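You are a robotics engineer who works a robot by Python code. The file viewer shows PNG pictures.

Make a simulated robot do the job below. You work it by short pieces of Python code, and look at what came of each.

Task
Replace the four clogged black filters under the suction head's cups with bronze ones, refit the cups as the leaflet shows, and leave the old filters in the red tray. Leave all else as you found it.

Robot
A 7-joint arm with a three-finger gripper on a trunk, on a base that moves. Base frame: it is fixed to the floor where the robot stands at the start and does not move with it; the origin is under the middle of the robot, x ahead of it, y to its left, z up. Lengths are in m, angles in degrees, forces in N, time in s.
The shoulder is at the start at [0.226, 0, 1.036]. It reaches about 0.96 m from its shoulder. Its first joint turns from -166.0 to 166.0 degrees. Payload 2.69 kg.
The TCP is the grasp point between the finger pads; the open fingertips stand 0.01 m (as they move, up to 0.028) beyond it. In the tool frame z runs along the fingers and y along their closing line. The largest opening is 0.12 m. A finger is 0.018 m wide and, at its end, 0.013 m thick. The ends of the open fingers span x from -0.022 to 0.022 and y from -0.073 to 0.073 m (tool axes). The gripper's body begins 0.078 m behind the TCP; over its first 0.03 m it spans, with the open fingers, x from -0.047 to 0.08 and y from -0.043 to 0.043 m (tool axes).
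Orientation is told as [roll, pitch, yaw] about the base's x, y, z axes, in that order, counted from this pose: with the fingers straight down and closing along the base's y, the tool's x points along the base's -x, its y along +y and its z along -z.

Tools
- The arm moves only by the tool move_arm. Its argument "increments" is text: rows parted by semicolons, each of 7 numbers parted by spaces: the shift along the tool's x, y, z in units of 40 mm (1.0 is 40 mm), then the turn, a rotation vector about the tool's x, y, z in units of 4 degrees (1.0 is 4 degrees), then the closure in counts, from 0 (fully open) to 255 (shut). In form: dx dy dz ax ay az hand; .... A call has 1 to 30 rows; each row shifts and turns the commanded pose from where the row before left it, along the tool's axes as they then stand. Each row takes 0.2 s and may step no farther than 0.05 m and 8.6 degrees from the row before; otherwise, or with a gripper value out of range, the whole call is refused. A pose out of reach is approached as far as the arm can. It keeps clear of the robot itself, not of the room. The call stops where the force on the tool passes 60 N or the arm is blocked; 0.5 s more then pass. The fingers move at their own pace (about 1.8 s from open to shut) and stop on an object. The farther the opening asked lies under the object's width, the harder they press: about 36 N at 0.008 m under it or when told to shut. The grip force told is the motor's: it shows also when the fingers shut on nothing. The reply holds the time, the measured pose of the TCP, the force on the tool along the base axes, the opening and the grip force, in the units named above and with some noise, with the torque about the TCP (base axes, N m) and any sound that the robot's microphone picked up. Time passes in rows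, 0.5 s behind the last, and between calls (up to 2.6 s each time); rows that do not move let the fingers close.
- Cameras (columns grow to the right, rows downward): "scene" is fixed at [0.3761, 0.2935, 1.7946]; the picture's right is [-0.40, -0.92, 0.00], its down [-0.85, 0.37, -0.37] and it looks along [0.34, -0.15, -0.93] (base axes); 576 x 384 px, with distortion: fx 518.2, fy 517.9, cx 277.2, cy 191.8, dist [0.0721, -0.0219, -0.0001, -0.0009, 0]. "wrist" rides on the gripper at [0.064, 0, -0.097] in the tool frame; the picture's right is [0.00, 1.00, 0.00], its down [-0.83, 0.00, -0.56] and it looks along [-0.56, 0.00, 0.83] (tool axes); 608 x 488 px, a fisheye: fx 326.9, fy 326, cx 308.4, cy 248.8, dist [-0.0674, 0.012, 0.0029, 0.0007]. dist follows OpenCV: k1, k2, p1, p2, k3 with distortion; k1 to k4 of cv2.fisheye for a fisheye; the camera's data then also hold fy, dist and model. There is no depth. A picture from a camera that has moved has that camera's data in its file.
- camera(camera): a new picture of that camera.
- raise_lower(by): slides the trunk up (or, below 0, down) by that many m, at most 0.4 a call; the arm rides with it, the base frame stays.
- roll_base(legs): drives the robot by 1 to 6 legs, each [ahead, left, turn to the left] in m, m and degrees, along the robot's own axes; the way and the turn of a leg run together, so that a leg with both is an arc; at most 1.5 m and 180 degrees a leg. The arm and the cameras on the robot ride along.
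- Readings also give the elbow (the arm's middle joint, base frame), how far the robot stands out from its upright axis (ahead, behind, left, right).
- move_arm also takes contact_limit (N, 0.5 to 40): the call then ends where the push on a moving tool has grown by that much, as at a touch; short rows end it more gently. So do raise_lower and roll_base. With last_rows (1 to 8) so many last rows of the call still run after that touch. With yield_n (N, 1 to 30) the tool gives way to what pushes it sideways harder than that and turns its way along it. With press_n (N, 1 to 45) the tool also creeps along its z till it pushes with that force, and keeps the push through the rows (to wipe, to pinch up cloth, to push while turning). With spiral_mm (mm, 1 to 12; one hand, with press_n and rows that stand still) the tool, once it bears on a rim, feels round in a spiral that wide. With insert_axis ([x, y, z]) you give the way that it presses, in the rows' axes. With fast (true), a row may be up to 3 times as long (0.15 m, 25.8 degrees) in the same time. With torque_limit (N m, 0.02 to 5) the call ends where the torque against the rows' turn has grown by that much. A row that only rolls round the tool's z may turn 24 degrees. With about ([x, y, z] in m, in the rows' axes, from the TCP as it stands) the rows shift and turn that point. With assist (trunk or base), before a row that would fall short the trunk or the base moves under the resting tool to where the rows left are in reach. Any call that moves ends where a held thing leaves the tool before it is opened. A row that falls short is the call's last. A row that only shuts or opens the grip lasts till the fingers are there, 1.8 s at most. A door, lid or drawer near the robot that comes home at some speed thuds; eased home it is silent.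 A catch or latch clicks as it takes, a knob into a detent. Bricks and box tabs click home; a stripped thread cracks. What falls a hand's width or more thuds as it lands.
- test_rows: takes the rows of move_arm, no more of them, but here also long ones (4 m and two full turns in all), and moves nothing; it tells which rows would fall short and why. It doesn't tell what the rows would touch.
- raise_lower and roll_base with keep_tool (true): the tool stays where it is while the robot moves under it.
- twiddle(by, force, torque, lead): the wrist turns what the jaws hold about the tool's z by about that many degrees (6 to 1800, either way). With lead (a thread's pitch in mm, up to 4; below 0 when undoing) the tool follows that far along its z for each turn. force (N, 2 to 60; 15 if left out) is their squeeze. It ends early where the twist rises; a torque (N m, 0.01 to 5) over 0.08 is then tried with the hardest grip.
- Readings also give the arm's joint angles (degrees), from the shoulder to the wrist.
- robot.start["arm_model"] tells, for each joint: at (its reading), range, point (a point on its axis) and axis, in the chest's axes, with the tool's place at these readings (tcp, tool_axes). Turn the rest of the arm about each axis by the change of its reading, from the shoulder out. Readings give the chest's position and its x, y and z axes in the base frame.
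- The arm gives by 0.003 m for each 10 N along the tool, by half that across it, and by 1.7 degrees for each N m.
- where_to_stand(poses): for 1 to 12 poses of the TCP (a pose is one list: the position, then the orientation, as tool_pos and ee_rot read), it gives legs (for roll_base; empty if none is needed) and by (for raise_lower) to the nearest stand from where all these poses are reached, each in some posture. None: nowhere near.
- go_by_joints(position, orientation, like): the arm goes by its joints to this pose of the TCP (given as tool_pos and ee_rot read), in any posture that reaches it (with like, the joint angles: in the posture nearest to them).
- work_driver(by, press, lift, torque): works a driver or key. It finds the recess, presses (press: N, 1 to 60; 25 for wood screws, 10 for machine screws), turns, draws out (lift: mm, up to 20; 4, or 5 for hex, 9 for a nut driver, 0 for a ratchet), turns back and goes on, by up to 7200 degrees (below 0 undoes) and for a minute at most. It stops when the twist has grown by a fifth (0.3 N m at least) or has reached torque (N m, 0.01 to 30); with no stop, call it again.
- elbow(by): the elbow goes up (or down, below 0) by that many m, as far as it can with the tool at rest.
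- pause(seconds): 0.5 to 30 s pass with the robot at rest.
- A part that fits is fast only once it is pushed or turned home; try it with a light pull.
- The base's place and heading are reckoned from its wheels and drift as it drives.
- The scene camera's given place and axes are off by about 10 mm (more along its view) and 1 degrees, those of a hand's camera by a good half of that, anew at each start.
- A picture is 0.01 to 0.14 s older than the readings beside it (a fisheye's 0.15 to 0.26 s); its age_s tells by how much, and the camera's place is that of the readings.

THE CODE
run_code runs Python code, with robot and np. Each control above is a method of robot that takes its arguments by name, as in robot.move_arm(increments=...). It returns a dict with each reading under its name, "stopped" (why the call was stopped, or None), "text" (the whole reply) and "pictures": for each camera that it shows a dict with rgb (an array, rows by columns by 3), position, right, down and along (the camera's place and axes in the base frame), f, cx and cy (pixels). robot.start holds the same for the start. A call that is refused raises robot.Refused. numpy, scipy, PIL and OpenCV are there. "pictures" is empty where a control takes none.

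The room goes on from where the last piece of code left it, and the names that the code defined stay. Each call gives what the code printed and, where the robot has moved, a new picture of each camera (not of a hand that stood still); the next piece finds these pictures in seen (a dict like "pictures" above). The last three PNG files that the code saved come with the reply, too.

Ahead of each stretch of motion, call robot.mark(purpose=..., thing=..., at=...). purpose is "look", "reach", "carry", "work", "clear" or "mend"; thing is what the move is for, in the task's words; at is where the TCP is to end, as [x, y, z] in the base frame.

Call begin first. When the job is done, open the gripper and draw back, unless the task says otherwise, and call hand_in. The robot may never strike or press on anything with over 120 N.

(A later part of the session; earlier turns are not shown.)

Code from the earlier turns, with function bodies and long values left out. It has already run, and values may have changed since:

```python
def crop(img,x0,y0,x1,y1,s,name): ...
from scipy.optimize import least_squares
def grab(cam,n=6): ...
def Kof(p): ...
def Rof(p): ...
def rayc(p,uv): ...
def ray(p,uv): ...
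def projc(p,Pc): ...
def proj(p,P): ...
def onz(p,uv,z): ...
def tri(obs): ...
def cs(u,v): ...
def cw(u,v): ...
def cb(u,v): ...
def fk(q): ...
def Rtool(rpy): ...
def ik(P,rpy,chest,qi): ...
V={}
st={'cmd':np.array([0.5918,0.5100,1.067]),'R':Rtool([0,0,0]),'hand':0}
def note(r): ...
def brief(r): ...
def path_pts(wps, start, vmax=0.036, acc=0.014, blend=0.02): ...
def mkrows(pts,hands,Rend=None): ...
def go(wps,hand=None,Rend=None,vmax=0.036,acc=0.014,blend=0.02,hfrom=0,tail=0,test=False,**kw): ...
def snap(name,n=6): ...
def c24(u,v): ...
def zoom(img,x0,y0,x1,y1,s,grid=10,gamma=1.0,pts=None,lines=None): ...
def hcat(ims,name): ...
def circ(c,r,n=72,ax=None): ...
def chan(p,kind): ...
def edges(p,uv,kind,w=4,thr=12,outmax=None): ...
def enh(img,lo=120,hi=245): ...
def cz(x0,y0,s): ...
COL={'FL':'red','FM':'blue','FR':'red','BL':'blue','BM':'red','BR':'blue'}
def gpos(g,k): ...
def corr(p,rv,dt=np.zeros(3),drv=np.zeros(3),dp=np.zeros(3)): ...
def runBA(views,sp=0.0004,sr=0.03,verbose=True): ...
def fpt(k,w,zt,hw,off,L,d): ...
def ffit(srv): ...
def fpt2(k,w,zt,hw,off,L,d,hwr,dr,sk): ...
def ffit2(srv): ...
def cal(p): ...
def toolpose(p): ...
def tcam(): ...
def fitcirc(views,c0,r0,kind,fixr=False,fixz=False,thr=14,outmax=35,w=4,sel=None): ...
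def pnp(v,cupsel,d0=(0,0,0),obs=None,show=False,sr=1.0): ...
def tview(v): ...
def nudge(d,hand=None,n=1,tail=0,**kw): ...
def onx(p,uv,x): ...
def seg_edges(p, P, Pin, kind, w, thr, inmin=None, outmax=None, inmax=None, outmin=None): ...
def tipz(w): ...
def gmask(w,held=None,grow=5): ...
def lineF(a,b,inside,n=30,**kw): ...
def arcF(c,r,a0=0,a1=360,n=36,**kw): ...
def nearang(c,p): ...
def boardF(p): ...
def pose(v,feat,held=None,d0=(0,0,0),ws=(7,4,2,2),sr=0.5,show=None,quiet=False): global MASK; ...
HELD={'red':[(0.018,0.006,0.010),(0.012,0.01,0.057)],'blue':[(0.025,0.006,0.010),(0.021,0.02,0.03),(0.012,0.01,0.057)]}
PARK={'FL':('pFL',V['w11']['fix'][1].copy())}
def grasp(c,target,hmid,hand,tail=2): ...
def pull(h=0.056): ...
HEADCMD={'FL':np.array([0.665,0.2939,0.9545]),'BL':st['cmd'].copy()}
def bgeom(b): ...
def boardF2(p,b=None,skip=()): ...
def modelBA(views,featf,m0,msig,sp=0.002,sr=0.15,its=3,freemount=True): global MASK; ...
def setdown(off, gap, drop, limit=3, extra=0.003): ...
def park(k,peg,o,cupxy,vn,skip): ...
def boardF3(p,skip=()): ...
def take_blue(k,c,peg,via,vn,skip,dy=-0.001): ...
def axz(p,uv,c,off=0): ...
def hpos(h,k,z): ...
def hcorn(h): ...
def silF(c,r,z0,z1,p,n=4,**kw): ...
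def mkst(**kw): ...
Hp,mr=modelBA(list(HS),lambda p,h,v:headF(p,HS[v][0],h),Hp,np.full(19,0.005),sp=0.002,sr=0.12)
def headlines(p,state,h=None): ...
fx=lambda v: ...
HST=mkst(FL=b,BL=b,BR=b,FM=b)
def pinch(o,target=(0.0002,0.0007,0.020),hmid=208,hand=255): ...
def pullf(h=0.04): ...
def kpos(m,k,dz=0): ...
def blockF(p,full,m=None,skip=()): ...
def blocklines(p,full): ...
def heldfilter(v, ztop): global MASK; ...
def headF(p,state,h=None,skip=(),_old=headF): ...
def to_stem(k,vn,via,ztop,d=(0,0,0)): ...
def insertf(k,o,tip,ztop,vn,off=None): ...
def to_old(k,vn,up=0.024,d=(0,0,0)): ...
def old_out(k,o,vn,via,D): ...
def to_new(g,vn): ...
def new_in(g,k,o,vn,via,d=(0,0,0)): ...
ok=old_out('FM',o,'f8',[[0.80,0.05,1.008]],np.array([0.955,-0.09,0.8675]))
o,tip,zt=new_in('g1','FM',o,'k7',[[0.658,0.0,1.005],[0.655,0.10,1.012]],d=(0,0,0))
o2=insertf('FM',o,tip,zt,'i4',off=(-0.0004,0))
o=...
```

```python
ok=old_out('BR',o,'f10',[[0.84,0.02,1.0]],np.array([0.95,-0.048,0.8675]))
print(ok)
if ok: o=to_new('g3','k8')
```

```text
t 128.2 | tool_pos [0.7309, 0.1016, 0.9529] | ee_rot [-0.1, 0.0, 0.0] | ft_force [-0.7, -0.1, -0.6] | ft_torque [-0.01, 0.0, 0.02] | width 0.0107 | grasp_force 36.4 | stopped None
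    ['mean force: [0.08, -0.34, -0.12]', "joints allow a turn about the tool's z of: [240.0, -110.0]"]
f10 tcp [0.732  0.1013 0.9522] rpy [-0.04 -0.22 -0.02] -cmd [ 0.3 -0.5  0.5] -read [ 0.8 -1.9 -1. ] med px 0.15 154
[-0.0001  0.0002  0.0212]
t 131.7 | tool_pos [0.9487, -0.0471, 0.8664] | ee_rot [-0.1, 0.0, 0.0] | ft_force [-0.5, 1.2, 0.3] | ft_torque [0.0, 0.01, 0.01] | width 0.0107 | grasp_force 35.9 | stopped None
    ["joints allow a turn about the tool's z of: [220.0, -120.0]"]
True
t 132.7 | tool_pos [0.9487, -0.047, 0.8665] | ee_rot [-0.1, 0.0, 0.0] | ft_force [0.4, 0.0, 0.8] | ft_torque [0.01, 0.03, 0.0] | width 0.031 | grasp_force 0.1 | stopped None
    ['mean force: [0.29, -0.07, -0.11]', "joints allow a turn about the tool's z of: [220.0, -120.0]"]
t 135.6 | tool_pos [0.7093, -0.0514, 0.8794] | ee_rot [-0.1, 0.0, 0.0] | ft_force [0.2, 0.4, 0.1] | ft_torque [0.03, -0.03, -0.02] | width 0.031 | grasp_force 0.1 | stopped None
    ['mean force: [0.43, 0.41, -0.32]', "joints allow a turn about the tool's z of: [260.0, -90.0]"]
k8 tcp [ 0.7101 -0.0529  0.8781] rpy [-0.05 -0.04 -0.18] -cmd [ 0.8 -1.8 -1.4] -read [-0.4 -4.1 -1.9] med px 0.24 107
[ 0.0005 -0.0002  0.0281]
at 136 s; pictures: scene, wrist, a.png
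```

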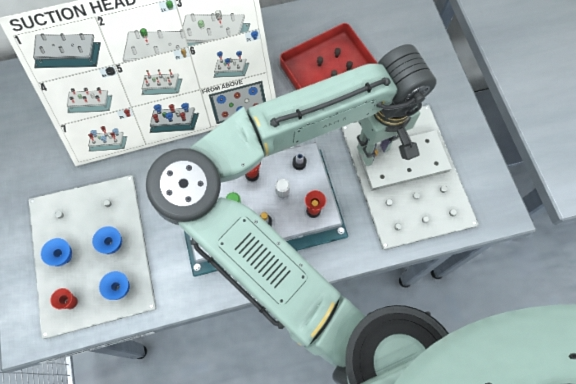

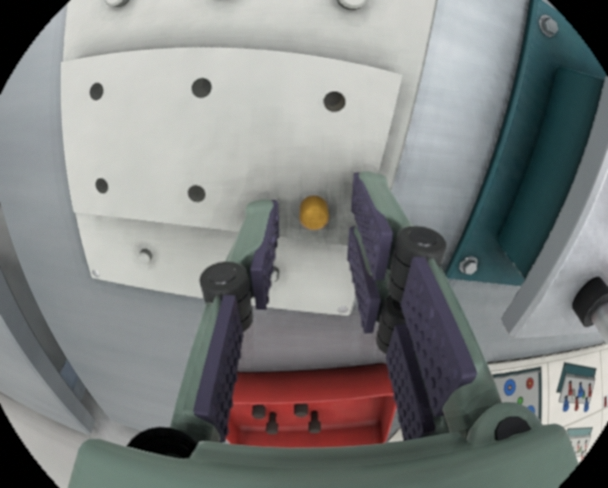

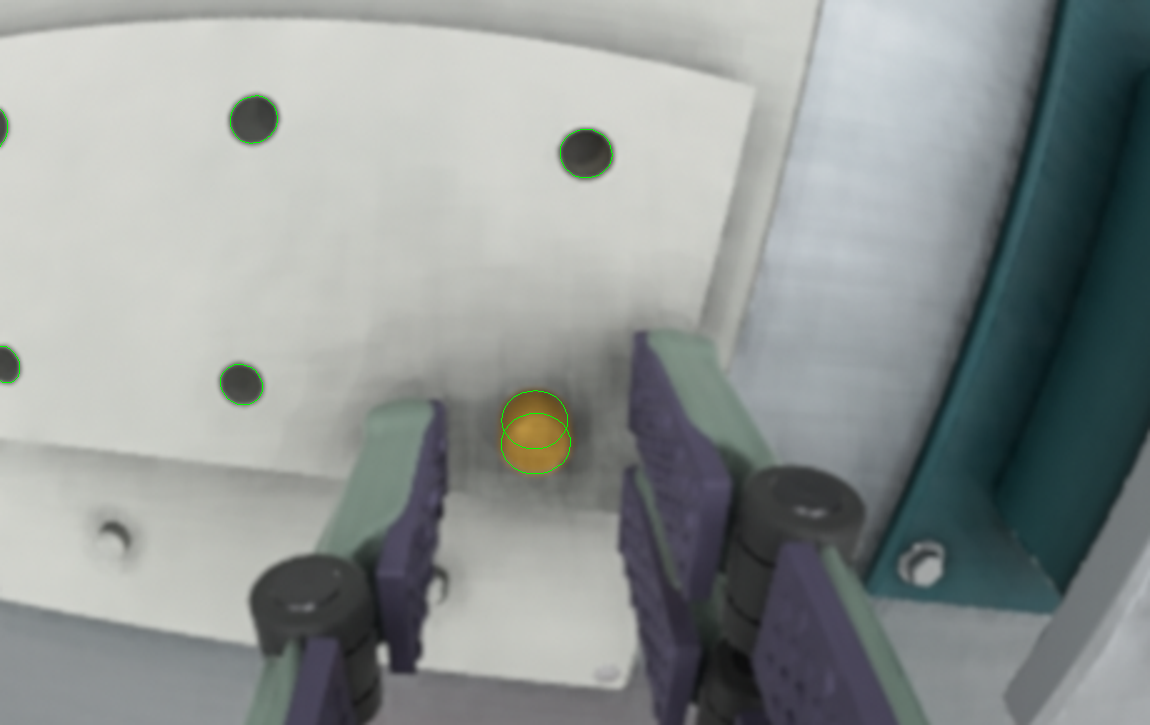

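```python
o,tip,zt=new_in('g3','BR',o,'k9',[[0.718,0.0,0.998]],d=(-0.0003,0.0003,0))
```

```text
t 137.5 | tool_pos [0.7085, -0.0511, 0.8731] | ee_rot [-0.1, 0.0, 0.0] | ft_force [0.0, -1.2, 0.0] | ft_torque [-0.01, 0.0, 0.0] | width 0.0108 | grasp_force 35.9 | stopped None
    ['mean force: [0.12, 0.17, 0.26]', "joints allow a turn about the tool's z of: [260.0, -90.0]"]
k9 tcp [ 0.7092 -0.0535  0.8711] rpy [ 0.08 -0.07 -0.21] -cmd [ 0.1 -1.7 -1.1] -read [-0.1 -2.8 -1.5] med px 0.3 91
[-0.0004  0.0004  0.0211]
t 140.0 | tool_pos [0.73, 0.1045, 0.9706] | ee_rot [-0.1, 0.0, -0.1] | ft_force [0.3, 0.2, -0.9] | ft_torque [0.0, -0.02, 0.0] | width 0.0108 | grasp_force 35.9 | stopped None
    ['mean force: [-0.05, 0.06, -0.08]', "joints allow a turn about the tool's z of: [240.0, -110.0]"]
k9h tcp [0.7308 0.1031 0.9696] rpy [-0.02 -0.17 -0.09] -cmd [-1.1  1.2 -0.2] -read [ 0.8 -1.4 -0.2] med px 0.16 172
bore [-0.0012 -0.0015  0.0474] tip [0.0002 0.0005 0.0426] top [-0.0002  0.0008  0.0211]
at 140 s; pictures: scene, wrist, a.png
```

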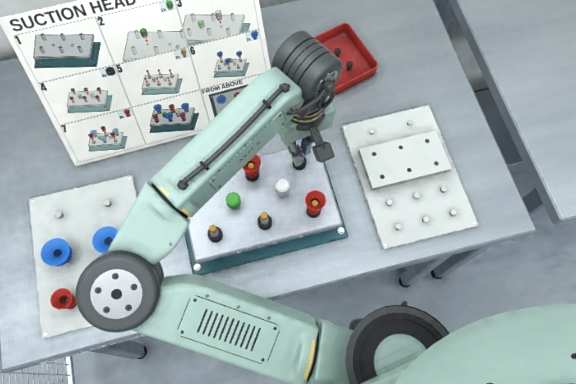

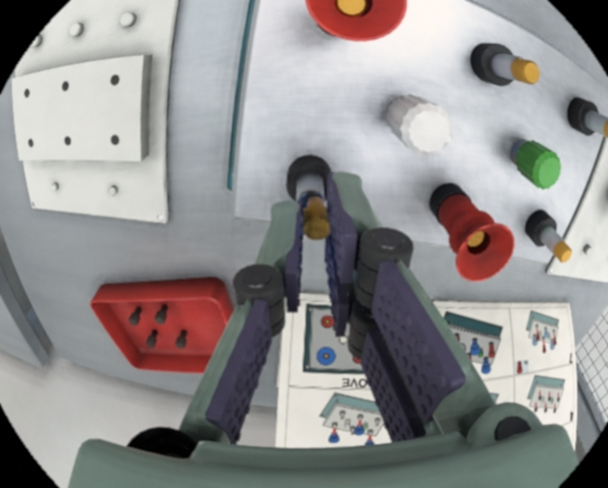

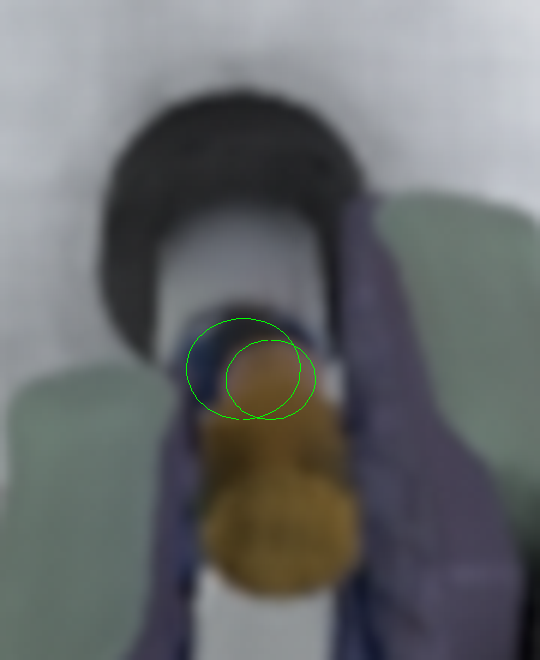

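```python
r=nudge([0.0006,-0.0009,-0.0025],n=1,tail=1)
snap('k10')['held']='f';p,pt,Rt=pose('k10',lambda p:headF(p,HST),HELD['f'],sr=0.12);o=Rt.T@(hpos(Hp,'BR',Hp[12])-pt);print(o,tip)
if np.hypot(*(o-tip)[:2])<1.3e-3:
    o2=insertf('BR',o,tip,zt,'i5',off=0.6*(o-tip)[:2])
```

```text
t 140.5 | tool_pos [0.7306, 0.1011, 0.968] | ee_rot [-0.1, 0.1, 0.0] | ft_force [-0.5, 0.9, -0.5] | ft_torque [0.02, 0.03, -0.01] | width 0.0108 | grasp_force 36.3 | stopped None
    ["joints allow a turn about the tool's z of: [240.0, -110.0]"]
k10 tcp [0.7312 0.1018 0.9685] rpy [-0.01 -0.16 -0.08] -cmd [-1.2  0.9  1.3] -read [0.8 0.3 1. ] med px 0.14 173
[-0.0008 -0.0003  0.0463] [0.0002 0.0005 0.0426]
t 141.9 | tool_pos [0.7329, 0.0997, 0.9654] | ee_rot [-0.1, 0.1, 0.0] | ft_force [-1.1, 1.6, 0.1] | ft_torque [0.04, 0.04, 0.02] | width 0.0108 | grasp_force 35.8 | stopped stopped in row 4: the force on the tool changed by as much as was asked; the commanded pose now lies on the row's line, as far along as the tool got
    ["joints allow a turn about the tool's z of: [240.0, -110.0]", "stopped in row 4: the force on the tool changed by as much as was asked; the commanded pose now lies on the row's line, as far along as the tool got"]
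i5 tcp [0.7325 0.1004 0.9644] rpy [ 0.03  0.04 -0.08] -cmd [-0.6 -0.1 13.4] -read [ 0.3 -0.7 -1.7] med px 0.17 172
stem top in tool [0.0003 0.0011 0.0422] expected z 0.030088084642149918
at 142 s; pictures: scene, wrist, a.png
```

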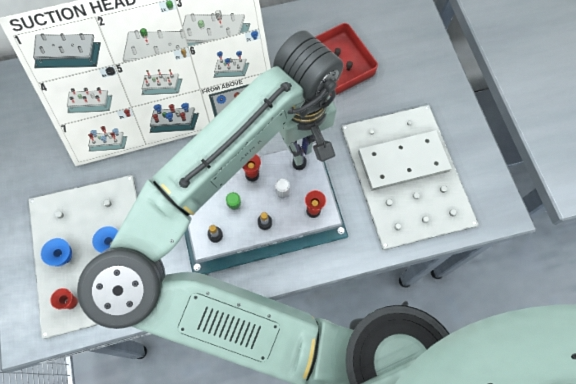

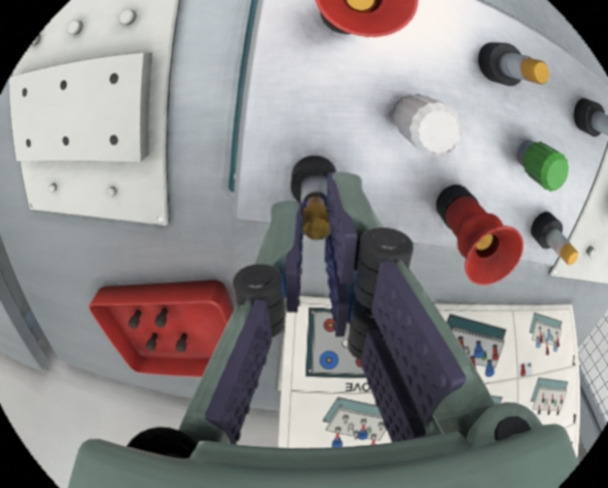

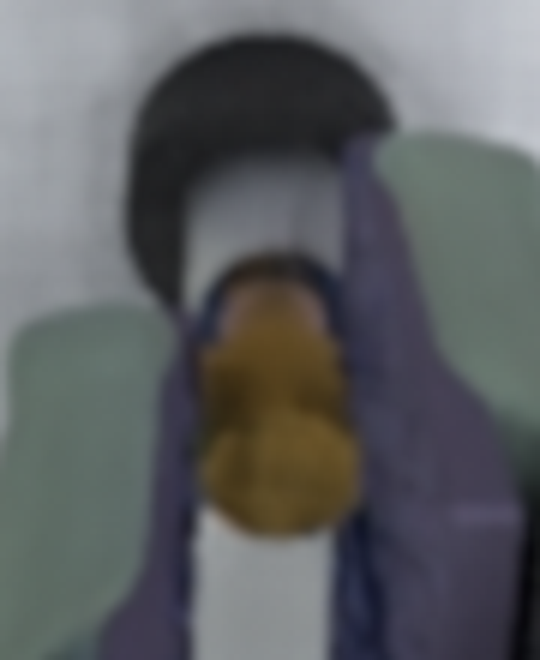

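```python
st['cmd'][2]=0.9645
print(heldfilter('i5',zt))
c0=st['cmd'].copy();d=np.array([-0.0004,0.0008,0])
pts=[c0+d]+[c0+d+[0,0,-z] for z in (0.002,0.005,0.009,0.013,0.016)]
rows,p_,R_=mkrows(pts,[255]*6);r=note(robot.move_arm(increments='; '.join(rows),contact_limit=4));brief(r);st['cmd']=p_.copy();st['cmd'][2]=0.952
snap('i6')['held']='f';p,pt,Rt=pose('i6',lambda p:headF(p,HST),HELD['f'],sr=0.12);o2=Rt.T@(hpos(Hp,'BR',Hp[12])-pt);print(o2)
```

```text
[array([0.0004, 0.0006, 0.0426]), array([-0.0002,  0.0007,  0.0211])]
t 143.9 | tool_pos [0.7311, 0.1021, 0.9524] | ee_rot [0.1, 0.1, 0.0] | ft_force [0.2, 0.1, 0.6] | ft_torque [-0.01, 0.0, -0.02] | width 0.0108 | grasp_force 35.8 | stopped stopped in row 6: the force on the tool changed by as much as was asked; the commanded pose now lies on the row's line, as far along as the tool got
    ["joints allow a turn about the tool's z of: [240.0, -110.0]", "stopped in row 6: the force on the tool changed by as much as was asked; the commanded pose now lies on the row's line, as far along as the tool got"]
i6 tcp [0.7323 0.1008 0.9523] rpy [ 0.03 -0.04 -0.06] -cmd [-0.4 -0.4  0.3] -read [ 1.  -1.6 -1.5] med px 0.15 153
[0.0002 0.0007 0.0301]
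at 144 s; pictures: scene, wrist
```

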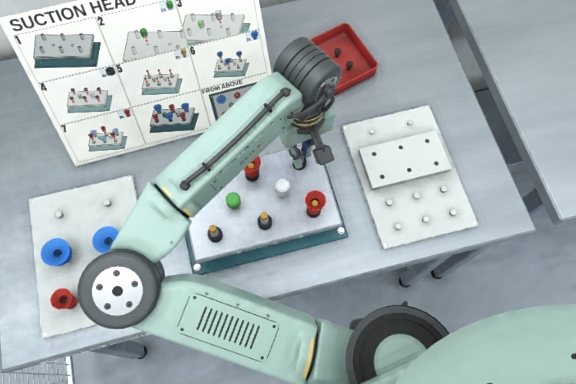

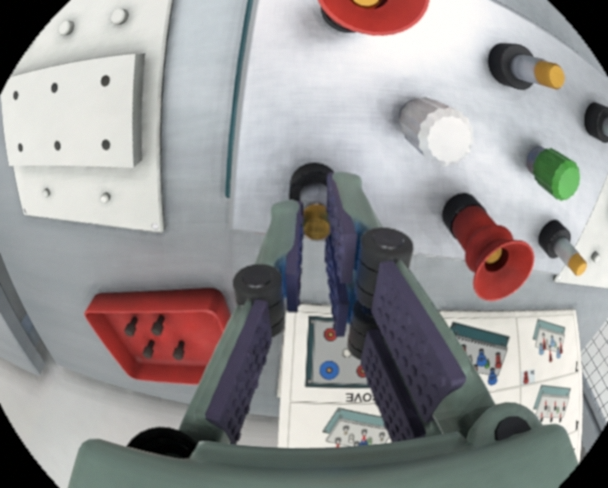

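```python
HST['BR']='gold';print(PARK,HEADCMD)
def to_parked(k,vn,via,up,hopen,hfrom,hand=100):
    robot.mark(purpose='clear',thing='the fitted part',at=list(st['cmd']+[0,0,up]))
    r=nudge([0,0,0],hand=hopen)
    B=PARK[k][1].copy();B[2]=0.877
    robot.mark(purpose='reach',thing=COL[k]+' cup on its peg',at=list(B))
    r=go([st['cmd']+[0,0,up]]+via+[[B[0],B[1],0.935],B],hand=hand,hfrom=hfrom,blend=0.03,tail=1)
    snap(vn);rr=0.0252 if COL[k]=='blue' else 0.0181
    c,e,n=fitcirc([tview(vn)],[0,0.0,0.008],rr,COL[k],fixr=True,w=9);print(c,e,n)
    zoom(V[vn]['rgb'],200,130,440,320,3,grid=0,lines=[proj(tcam(),circ(c[:3],c[3]))]).save('a.png')
    return c
c=to_parked('BR','c1',[[0.738,0.39,0.995]],0.045,190,5)
```

```text
{'FL': ('pFL', array([0.6729, 0.5746, 0.876 ])), 'BL': ('pML', array([0.7577, 0.563 , 0.8754])), 'BR': ('pMR', array([0.7425, 0.4747, 0.8755])), 'FM': ('pFR', array([0.6586, 0.4884, 0.8757]))} {'FL': array([0.665 , 0.2939, 0.9545]), 'BL': array([0.7603, 0.2795, 0.9511]), 'BR': array([0.7322, 0.1007, 0.9512]), 'FM': array([0.6507, 0.2051, 0.9522])}
t 145.2 | tool_pos [0.7326, 0.1005, 0.9532] | ee_rot [0.1, 0.1, 0.0] | ft_force [0.4, -0.4, -0.3] | ft_torque [0.03, 0.0, -0.02] | width 0.0309 | grasp_force 0.2 | stopped None
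    ['mean force: [-0.21, -0.12, -0.26]', "joints allow a turn about the tool's z of: [240.0, -110.0]"]
t 148.8 | tool_pos [0.7416, 0.4748, 0.8766] | ee_rot [-0.2, -0.1, -0.1] | ft_force [-0.6, -0.1, 0.9] | ft_torque [0.02, 0.01, 0.03] | width 0.0732 | grasp_force 0.0 | stopped None
    ["joints allow a turn about the tool's z of: [180.0, -160.0]"]
[-0.0003  0.0005  0.0063  0.0252] 0.24 57
at 149 s; pictures: scene, wrist, a.png
```

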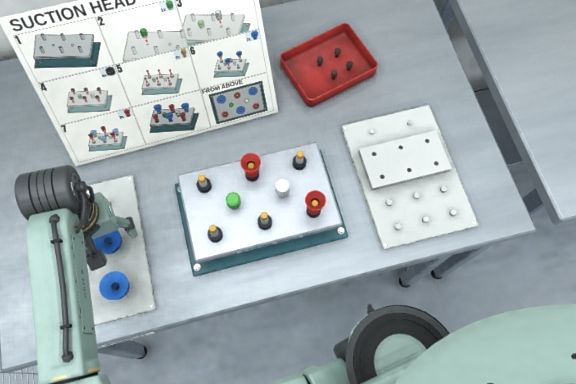

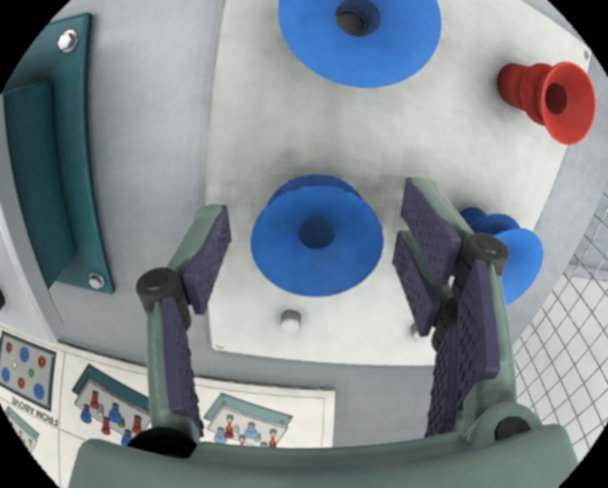

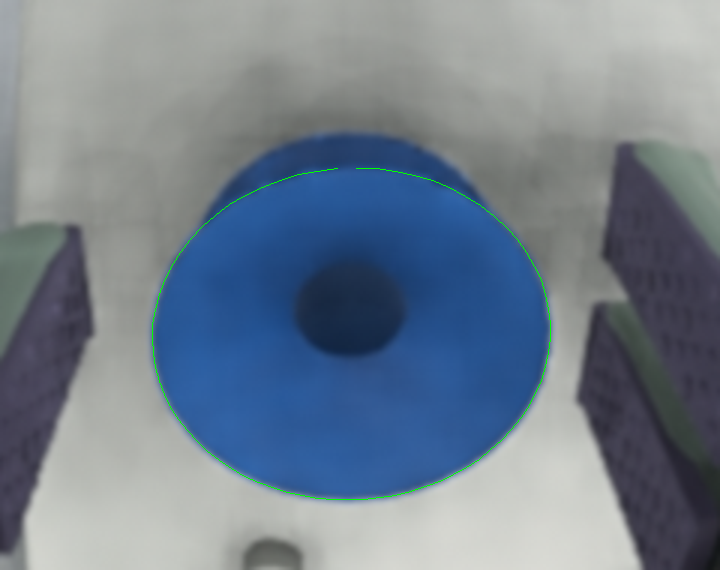

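```python
def arcfit(T,c,rr,a0,a1,kind,n=24,**kw):
    global MASK
    MASK=None;c=np.array(c,float)
    for it in range(3):
        F=arcF(c,rr,a0,a1,n=n,kind=kind,**kw);e=seg_edges(T,w=3 if it==0 else 2,**F);i=[t[0] for t in e];q=np.array([t[1] for t in e]);nn=np.array([t[2] for t in e]);P=F['P'][i,0]
        s=least_squares(lambda d:np.sum((proj(T,P+[d[0],d[1],0])-q)*nn,1),[0,0],x_scale=0.001,loss='soft_l1',f_scale=0.3);c=c+[*s.x,0]
    return c,round(float(s.fun.std()),2),len(i)
def bluestate(v,z=0.0073):
    T=tview(v);c=fitcirc([T],[0.0005,0.0005,z],0.0252,'blue',fixr=True,w=5)[0][:3]
    b,eb,nb=arcfit(T,c+[0,0,0.020],0.0205,-50,50,'blue',thr=8,outmax=45)
    h,eh,nh=arcfit(T,c+[0,0,0.011],0.0078,0,360,'dark',thr=2)
    return c*1000,(b-c)[:2]*1000,eb,nb,(h-c)[:2]*1000,eh,nh
for v in ['w14','w15','w16','brp','brh','brs','brs2','fmp','fmh','fms','c1']: print(v,bluestate(v))
r=grasp(c,[0.0004,0.0005,0.007],122,180,tail=1)
snap('c2')['held']='blue';print(bluestate('c2'))
```

```text
w14 (array([0.6413, 0.4821, 7.4433]), array([ 1.253 , -0.3157]), 0.28, 24, array([-0.8271,  0.0465]), 0.14, 24)
w15 (array([0.6287, 0.4954, 7.5369]), array([ 1.2778, -0.1122]), 0.34, 24, array([-0.7851,  0.0256]), 0.19, 24)
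w16 (array([0.613 , 0.5332, 7.5842]), array([ 1.252 , -0.0686]), 0.46, 24, array([-0.7076,  0.2019]), 0.49, 20)
brp (array([1.0774, 0.5112, 7.219 ]), array([ 1.1442, -0.1995]), 0.39, 24, array([-0.8482,  0.0552]), 0.19, 24)
brh (array([0.885 , 0.4971, 7.5708]), array([ 1.3009, -0.0519]), 0.29, 24, array([-0.8315,  0.0545]), 0.17, 24)
brs (array([0.9442, 0.5251, 7.5745]), array([ 1.2538, -0.1288]), 0.36, 24, array([-0.5804,  0.1389]), 0.72, 20)
brs2 (array([0.9324, 0.5625, 7.5633]), array([ 1.2701, -0.0776]), 0.43, 24, array([-0.6049, -0.0467]), 0.82, 21)
fmp (array([0.2835, 0.3802, 7.0203]), array([ 1.2272, -0.2459]), 0.39, 23, array([-0.7577,  0.1132]), 0.15, 24)
fmh (array([0.3308, 0.4963, 6.9597]), array([ 1.2387, -0.11  ]), 0.51, 24, array([-0.668 , -0.0459]), 0.18, 24)
fms (array([0.4241, 0.4601, 6.8418]), array([ 1.2169, -0.0377]), 0.47, 24, array([-0.5425,  0.3098]), 0.63, 19)
c1 (array([-0.2854,  0.4731,  6.29  ]), array([1.4343, 0.0521]), 0.56, 24, array([-0.5111,  0.1838]), 0.49, 21)
t 150.4 | tool_pos [0.74, 0.476, 0.8773] | ee_rot [-0.2, -0.2, -0.1] | ft_force [-0.2, 0.1, -0.4] | ft_torque [0.02, 0.0, -0.01] | width 0.0474 | grasp_force 35.8 | stopped None
    ['mean force: [0.14, -0.11, 0.56]', "joints allow a turn about the tool's z of: [180.0, -160.0]"]
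(array([-0.1837,  0.3796,  7.0797]), array([ 1.3233, -0.0252]), 0.51, 24, array([-0.5759,  0.3025]), 0.86, 20)
at 150 s; pictures: scene, wrist
```

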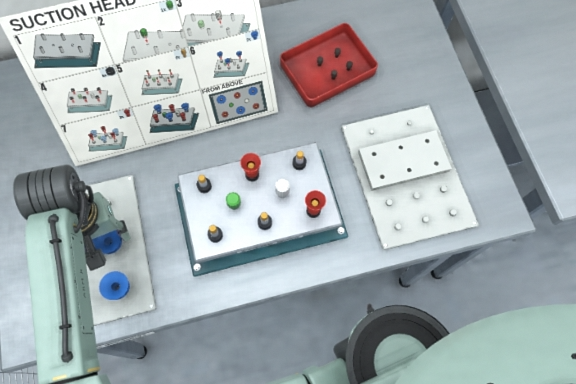

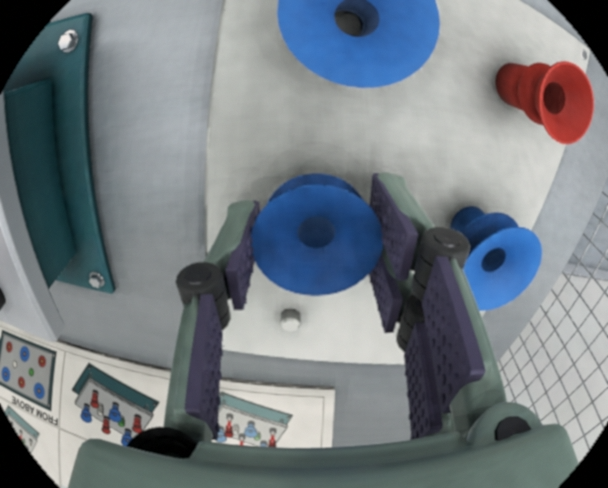

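```python
def rel(k,vn,col):
    snap(vn)['held']=col;p,pt,Rt=pose(vn,lambda p:headF(p,HST),HELD[col],sr=0.12);o=Rt.T@(hpos(Hp,k,Hp[12])-pt)
    if col=='blue':
        s=bluestate(vn);c=s[0]/1000;neck=c+np.r_[(s[1]-[1.25,-0.1])/1000*2.3*0.7,0.0458];print('rim',s[0],'bellows',s[1])
    else:
        T=tview(vn);c=fitcirc([T],[0.0005,0.0005,0.0075],0.0181,'red',fixr=True,w=5)[0][:3]
        nk=arcfit(T,c+[0,0,0.0458],0.012,-60,60,'red',thr=6)[0];neck=nk-REDREF;print('rim',c*1000,'neck raw',nk*1000)
    print('stem top',o*1000,'neck',neck*1000,'off',(o-neck)*1000);return o,neck
def to_head(k,vn,via):
    B=hpos(Hp,k,0.988)+[-0.0001,0.0002,0]
    robot.mark(purpose='carry',thing=COL[k]+' cup to its stem '+k,at=list(hpos(Hp,k,0.954)))
    r=go([st['cmd']+[0,0,0.06]]+via+[[B[0],B[1],1.02],B],blend=0.03,tail=2,acc=0.012)
    return rel(k,vn,COL[k])
o,neck=to_head('BR','c3',[[0.741,0.40,1.0],[0.739,0.30,1.02]])
```

```text
t 154.3 | tool_pos [0.7293, 0.1025, 0.9889] | ee_rot [0.1, 0.1, 0.1] | ft_force [-0.6, 0.4, 0.2] | ft_torque [-0.02, -0.02, 0.01] | width 0.0474 | grasp_force 35.6 | stopped None
    ['mean force: [0.51, -0.09, -0.41]', "joints allow a turn about the tool's z of: [240.0, -110.0]"]
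c3 tcp [0.7311 0.1012 0.9892] rpy [-0.05 -0.18 -0.07] -cmd [-1.  -0.5  1.2] -read [ 0.7 -1.1 -0. ] med px 0.14 165
rim [-0.1419  0.3399  6.8673] bellows [1.3101 0.0416]
stem top [-0.8373  0.3777 67.0138] neck [-0.0451  0.5679 52.6673] off [-0.7922 -0.1902 14.3465]
at 154 s; pictures: scene, wrist
```

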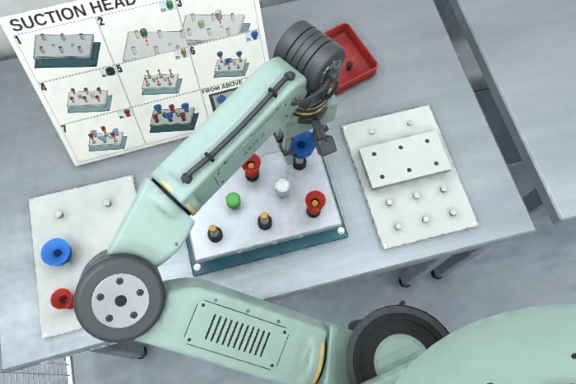

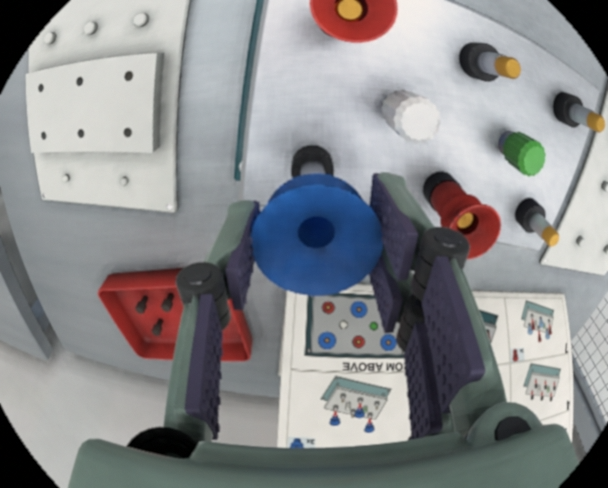

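```python
def slide(k,off,drop,vn,limit=5):
    d=st['R']@np.array([off[0],off[1],0]);c=st['cmd'].copy()
    zs=np.r_[0.002,np.arange(0.005,drop+0.001,0.003)]
    pts=[c+d+[0,0,-z] for z in zs]
    rows,p,R=mkrows(pts,[st['hand']]*len(pts));r=note(robot.move_arm(increments='; '.join(rows),contact_limit=limit));brief(r)
    st['cmd']=p.copy()
    o,neck=rel(k,vn,COL[k])
    if r['stopped']: st['cmd'][2]=V[vn]['fix'][1][2]
    print('rim above seat mm',(V[vn]['fix'][1][2]-(neck[2]-0.0458)-Hp[2])*1000)
    return o,neck
o,neck=slide('BR',(-0.0004,-0.0001),0.036,'c4')
```

```text
t 157.1 | tool_pos [0.7311, 0.1017, 0.9533] | ee_rot [0.1, 0.1, 0.1] | ft_force [0.9, 1.4, 0.6] | ft_torque [-0.16, -0.01, 0.03] | width 0.0474 | grasp_force 35.8 | stopped None
    ["joints allow a turn about the tool's z of: [240.0, -110.0]", 'heard: snap']
c4 tcp [0.7321 0.1013 0.9547] rpy [ 0.01 -0.21 -0.07] -cmd [-0.4 -0.4  1.7] -read [ 0.8 -0.8  0.8] med px 0.16 140
rim [-0.1105  0.3371  6.8126] bellows [ 1.37   -0.0443]
stem top [ 0.0667  0.2575 32.498 ] neck [ 0.0827  0.4268 52.6126] off [ -0.016   -0.1693 -20.1146]
rim above seat mm 0.5191171272173056
at 157 s; pictures: scene, wrist
```

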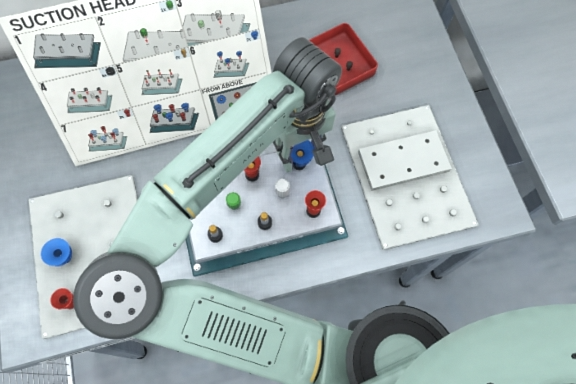

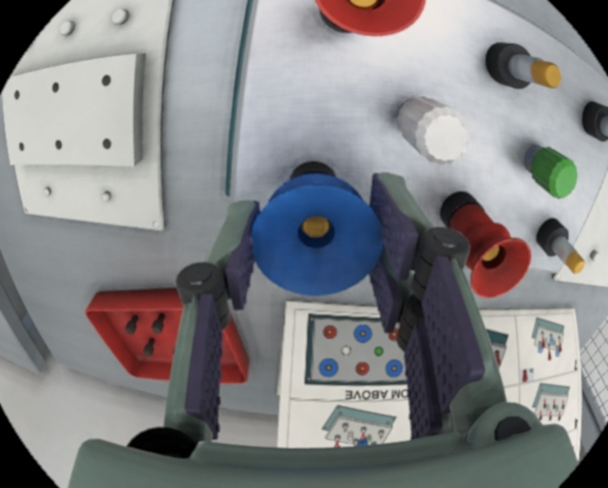

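```python
robot.mark(purpose='work',thing='blue cup, back right: press home and try it',at=list(st['cmd']))
c0=st['cmd'].copy()
r=nudge([0,0,-0.0025],n=2,tail=2)
o,neck=rel('BR','c5','blue');print('rim above seat',(V['c5']['fix'][1][2]-(neck[2]-0.0458)-Hp[2])*1000)
```

```text
t 157.9 | tool_pos [0.7313, 0.1018, 0.9535] | ee_rot [-0.3, -0.1, 0.0] | ft_force [1.7, -1.6, 4.4] | ft_torque [-0.13, 0.01, 0.02] | width 0.0474 | grasp_force 35.5 | stopped None
    ['mean force: [2.79, -0.65, 4.69]', "joints allow a turn about the tool's z of: [240.0, -110.0]"]
c5 tcp [0.7324 0.1013 0.9534] rpy [-0.34 -0.28 -0.08] -cmd [-0.1 -0.3  2.9] -read [ 0.9 -0.7  0.1] med px 0.18 139
rim [-0.1812  0.3563  6.8775] bellows [ 1.4713 -0.0355]
stem top [ 0.3279  0.3897 31.1769] neck [ 0.1752  0.4601 52.6775] off [  0.1527  -0.0704 -21.5005]
rim above seat -0.8637670407085629
at 158 s; pictures: scene, wrist
```

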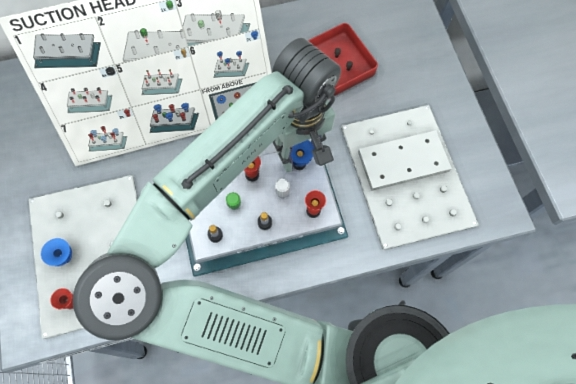

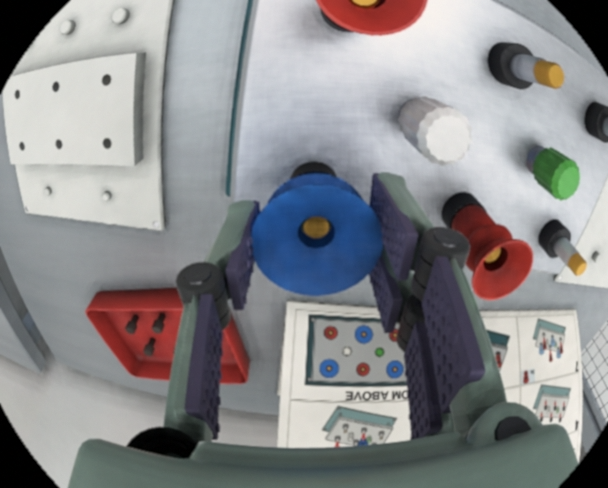

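```python
r=nudge([0,0,0.0042],n=2,tail=2)
o,neck=rel('BR','c6','blue');print('rim above seat',(V['c6']['fix'][1][2]-(neck[2]-0.0458)-Hp[2])*1000)
```

```text
t 158.8 | tool_pos [0.7313, 0.1018, 0.9535] | ee_rot [-0.3, 0.0, -0.1] | ft_force [1.1, -2.9, -2.1] | ft_torque [-0.15, 0.0, 0.05] | width 0.0474 | grasp_force 35.9 | stopped None
    ['mean force: [1.97, -3.21, -1.97]', "joints allow a turn about the tool's z of: [240.0, -110.0]"]
c6 tcp [0.7324 0.1014 0.9534] rpy [-0.37 -0.26 -0.1 ] -cmd [-0.1 -0.3 -1.3] -read [ 0.8 -0.7  0.2] med px 0.18 139
rim [-0.2447  0.4049  6.9418] bellows [ 1.5034 -0.0125]
stem top [ 0.3174  0.3719 31.1678] neck [ 0.1633  0.5458 52.7418] off [  0.1541  -0.1739 -21.5741]
rim above seat -0.9374114713930348
at 159 s; pictures: scene, wrist
```

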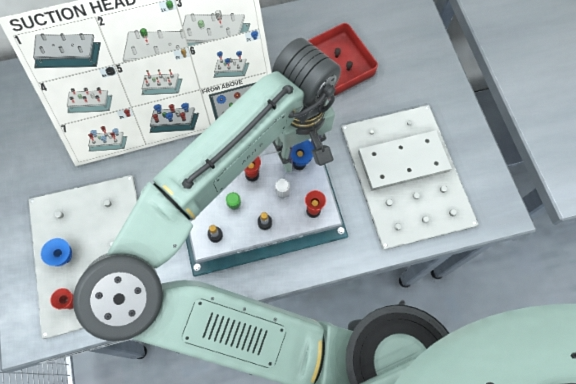

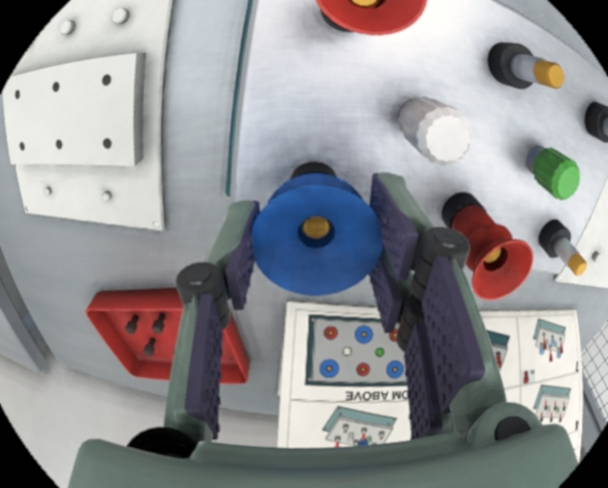

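```python
HST['BR']='cup'
c=to_parked('BL','c7',[[0.75,0.42,0.995]],0.043,112,0)
if np.hypot(c[0],c[1])<0.005 and 0.003<c[2]<0.012:
    r=grasp(c,[0.0004,0.0005,0.007],122,180,tail=1)
    snap('c8')['held']='blue';s=bluestate('c8');print(s)
    if 0.045<r['width']<0.049 and np.abs(s[1]-[1.25,-0.1]).max()<0.6:
        o,neck=to_head('BL','c9',[[0.759,0.44,1.0]])
```

```text
t 159.6 | tool_pos [0.7302, 0.1045, 0.9542] | ee_rot [0.1, -0.3, -0.1] | ft_force [0.1, -0.1, 0.4] | ft_torque [0.0, 0.01, -0.01] | width 0.0673 | grasp_force 0.0 | stopped None
    ['mean force: [0.75, -0.87, -1.02]', "joints allow a turn about the tool's z of: [240.0, -110.0]"]
t 163.7 | tool_pos [0.7553, 0.5643, 0.875] | ee_rot [0.2, -0.3, -0.1] | ft_force [0.6, 0.0, -0.8] | ft_torque [0.04, 0.0, -0.01] | width 0.0733 | grasp_force 0.0 | stopped None
    ["joints allow a turn about the tool's z of: [160.0, -170.0]"]
[-0.0012  0.0004  0.0067  0.0252] 0.22 57
t 166.1 | tool_pos [0.7566, 0.5635, 0.8768] | ee_rot [0.2, -0.3, -0.1] | ft_force [0.6, 0.3, -0.9] | ft_torque [0.01, 0.0, 0.02] | width 0.0473 | grasp_force 35.9 | stopped None
    ['mean force: [0.08, 0.1, 0.29]', "joints allow a turn about the tool's z of: [160.0, -180.0]"]
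(array([1.8409, 0.5002, 4.9591]), array([ 1.2557, -0.1288]), 0.44, 24, array([-0.7446,  0.1234]), 0.45, 18)
t 169.4 | tool_pos [0.7595, 0.2799, 0.9891] | ee_rot [0.0, -0.2, 0.0] | ft_force [-0.2, -0.6, -0.5] | ft_torque [-0.03, -0.02, 0.0] | width 0.0473 | grasp_force 35.7 | stopped None
    ['mean force: [0.0, -0.11, -0.08]', "joints allow a turn about the tool's z of: [210.0, -20.0]"]
c9 tcp [0.7607 0.2791 0.9886] rpy [ 0.01 -0.26 -0.12] -cmd [ 0.2 -0.8  0.6] -read [ 1.2 -1.1 -0.2] med px 0.11 147
rim [1.8069 0.4247 4.9638] bellows [ 1.2536 -0.1456]
stem top [ 0.3516  0.5963 66.416 ] neck [ 1.8126  0.3512 50.7638] off [-1.461   0.2451 15.6523]
at 169 s; pictures: scene, wrist, a.png
```

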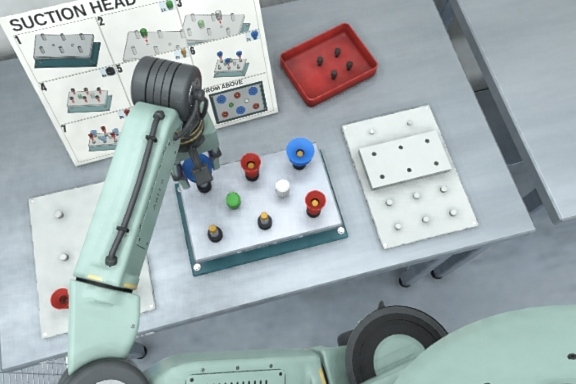

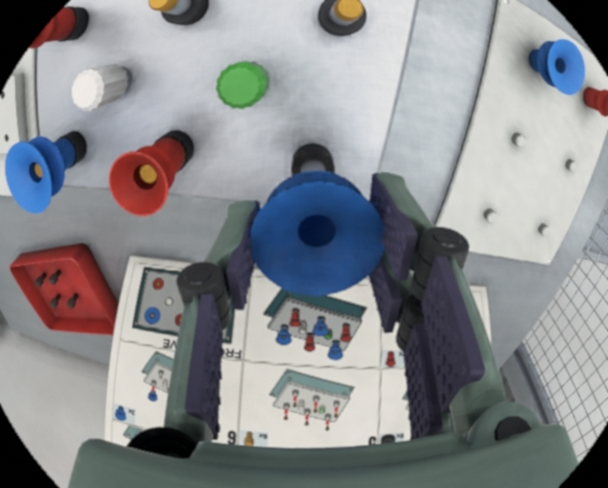

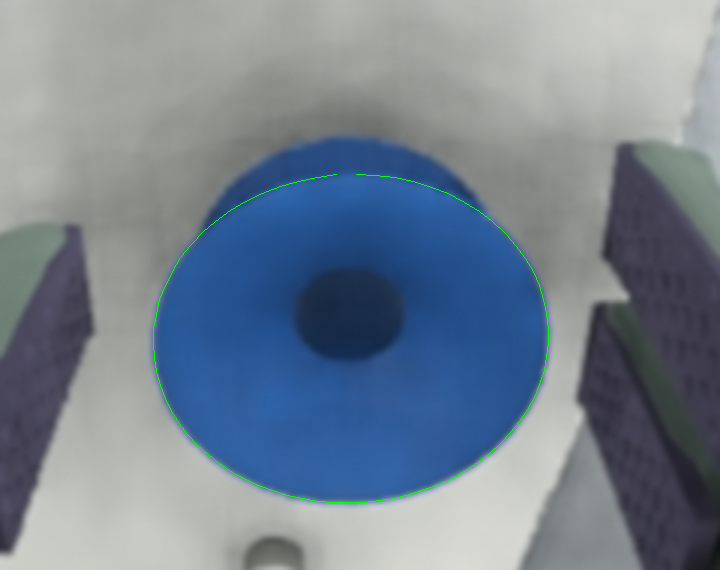

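```python
o,neck=slide('BL',(-0.0014,0.0002),0.041,'c10',limit=7)
```

```text
t 172.9 | tool_pos [0.7612, 0.2792, 0.9507] | ee_rot [0.2, -0.2, 0.0] | ft_force [0.4, -0.1, 1.3] | ft_torque [0.1, 0.0, -0.04] | width 0.0473 | grasp_force 35.5 | stopped stopped in row 14: the force on the tool changed by as much as was asked; the commanded pose now lies on the row's line, as far along as the tool got
    ["joints allow a turn about the tool's z of: [210.0, -40.0]", 'heard: snap', "stopped in row 14: the force on the tool changed by as much as was asked; the commanded pose now lies on the row's line, as far along as the tool got"]
c10 tcp [0.7628 0.2792 0.9513] rpy [ 0.27 -0.23 -0.12] -cmd [ 0.9 -0.9  4.3] -read [ 0.9 -2.1 -1.1] med px 0.11 89
rim [1.8566 0.3923 4.5977] bellows [ 1.3531 -0.0852]
stem top [ 2.3597  0.3757 29.0703] neck [ 2.0226  0.4161 50.3977] off [  0.337   -0.0404 -21.3274]
rim above seat mm -0.6865636518363916
at 173 s; pictures: scene, wrist
```

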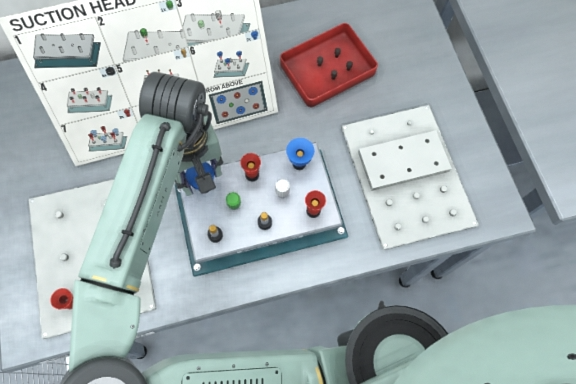

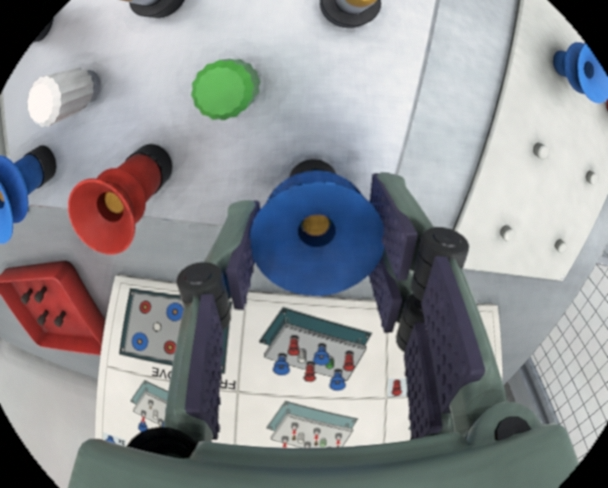

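```python
HST['BL']='cup'
c=to_parked('FM','c11',[[0.70,0.41,0.993]],0.045,112,0)
if np.hypot(c[0],c[1])<0.005 and 0.003<c[2]<0.012:
    r=grasp(c*[0.6,1,1,1],[0.0002,0.0005,0.007],122,180,tail=1)
    snap('c12')['held']='blue';s=bluestate('c12');print(s)
    if 0.045<r['width']<0.049 and np.abs(s[1]-[1.25,-0.1]).max()<0.6:
        o,neck=to_head('FM','c13',[[0.656,0.42,1.0],[0.654,0.33,1.015]])
```

```text
t 173.7 | tool_pos [0.7605, 0.2791, 0.9509] | ee_rot [0.2, -0.2, 0.0] | ft_force [0.7, -0.9, 0.4] | ft_torque [-0.02, 0.0, -0.05] | width 0.067 | grasp_force 0.1 | stopped None
    ['mean force: [0.41, -0.21, 0.4]', "joints allow a turn about the tool's z of: [210.0, -40.0]"]
t 176.6 | tool_pos [0.6564, 0.4899, 0.877] | ee_rot [0.2, -0.2, 0.0] | ft_force [0.3, 0.7, -0.5] | ft_torque [0.03, 0.0, 0.03] | width 0.0732 | grasp_force 0.0 | stopped None
    ["joints allow a turn about the tool's z of: [180.0, -160.0]"]
[-0.0006 -0.0012  0.0071  0.0252] 0.17 57
t 177.9 | tool_pos [0.6586, 0.4889, 0.8779] | ee_rot [0.2, -0.2, 0.0] | ft_force [0.1, -0.3, -0.4] | ft_torque [-0.04, 0.0, 0.02] | width 0.0476 | grasp_force 35.5 | stopped None
    ['mean force: [-0.04, 0.14, -0.2]', "joints allow a turn about the tool's z of: [180.0, -160.0]"]
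(array([-0.0763,  0.3675,  7.0662]), array([1.233 , 0.1287]), 0.53, 24, array([-0.5867,  0.2189]), 0.61, 18)
t 181.2 | tool_pos [0.6506, 0.207, 0.9883] | ee_rot [0.1, -0.2, 0.0] | ft_force [0.7, -0.2, 0.1] | ft_torque [-0.02, 0.01, 0.0] | width 0.0476 | grasp_force 35.6 | stopped None
    ['mean force: [0.13, -0.26, -0.69]', "joints allow a turn about the tool's z of: [230.0, -10.0]"]
c13 tcp [0.6503 0.2057 0.9879] rpy [ 0.08 -0.19  0.01] -cmd [-1.  -0.3 -0.1] -read [ 1.6 -0.6 -0.4] med px 0.17 129
rim [-0.0969  0.3058  6.8373] bellows [ 1.32   -0.2317]
stem top [-0.9042 -0.0151 65.6979] neck [ 0.0159  0.0938 52.6373] off [-0.9201 -0.1089 13.0606]
at 181 s; pictures: scene, wrist, a.png
```

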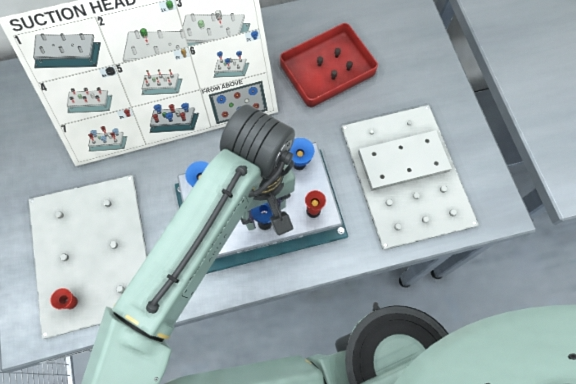

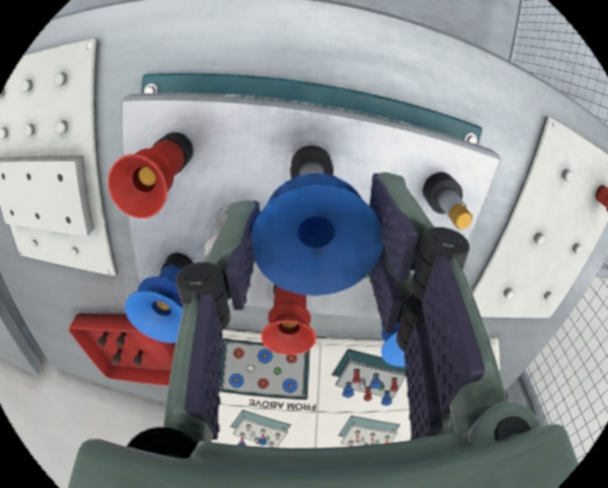

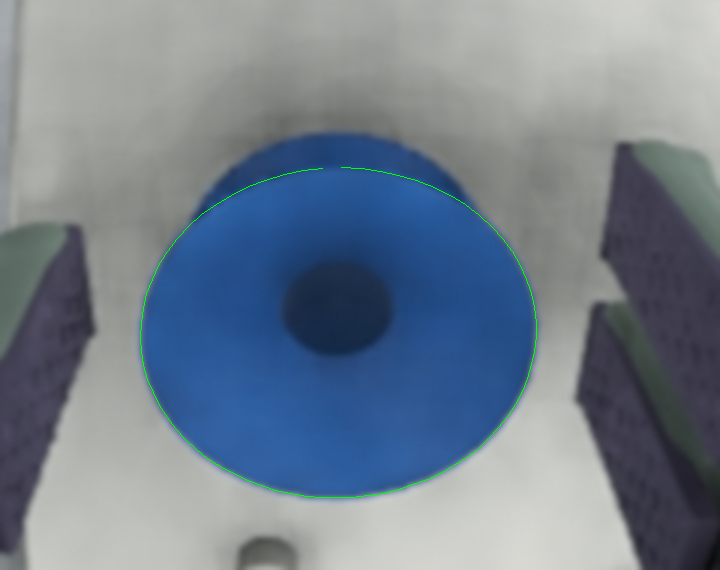

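```python
o,neck=slide('FM',(-0.0004,-0.0001),0.038,'c14',limit=7)
for v in ['w6','w7','w8','w9','w10','w11']:
    T=tview(v);c=fitcirc([T],[0.0005,0.0005,0.0075],0.0181,'red',fixr=True,w=5)[0][:3];a=arcfit(T,c+[0,0,0.0458],0.012,-60,60,'red',thr=6);print(v,c*1000,(a[0]-c)*1000,a[1:])
```

```text
t 184.6 | tool_pos [0.6503, 0.2057, 0.9536] | ee_rot [0.1, -0.2, 0.0] | ft_force [-1.0, -0.3, 0.8] | ft_torque [-0.01, -0.03, 0.01] | width 0.0476 | grasp_force 36.2 | stopped stopped in row 13: the force on the tool changed by as much as was asked; the commanded pose now lies on the row's line, as far along as the tool got
    ["joints allow a turn about the tool's z of: [230.0, -20.0]", 'heard: snap', "stopped in row 13: the force on the tool changed by as much as was asked; the commanded pose now lies on the row's line, as far along as the tool got"]
c14 tcp [0.6518 0.2055 0.9532] rpy [ 0.12 -0.26 -0.03] -cmd [ 0.1 -0.4  3.2] -read [-0.4 -0.8 -1.3] med px 0.15 127
rim [-0.2147  0.3797  6.9788] bellows [ 1.5507 -0.3048]
stem top [ 0.5513  0.1932 31.0288] neck [ 0.2694  0.0499 52.7788] off [  0.2819   0.1433 -21.75  ]
rim above seat mm -1.114535559791685
w6 [0.3985 0.3239 7.7946] [-0.3591  0.1094 45.8   ] (0.21, 24)
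w7 [0.1637 0.2299 7.9696] [-0.2051  0.2491 45.8   ] (0.12, 24)
w8 [0.6819 0.2771 7.1574] [-0.8156  0.0938 45.8   ] (0.52, 24)
w9 [0.3873 0.4744 7.8366] [-0.8355 -0.0572 45.8   ] (0.17, 24)
w10 [0.3056 0.4806 7.9302] [-0.7495 -0.0026 45.8   ] (0.15, 24)
w11 [0.5235 0.4065 7.6593] [-1.097   0.1034 45.8   ] (0.12, 24)
at 185 s; pictures: scene, wrist
```

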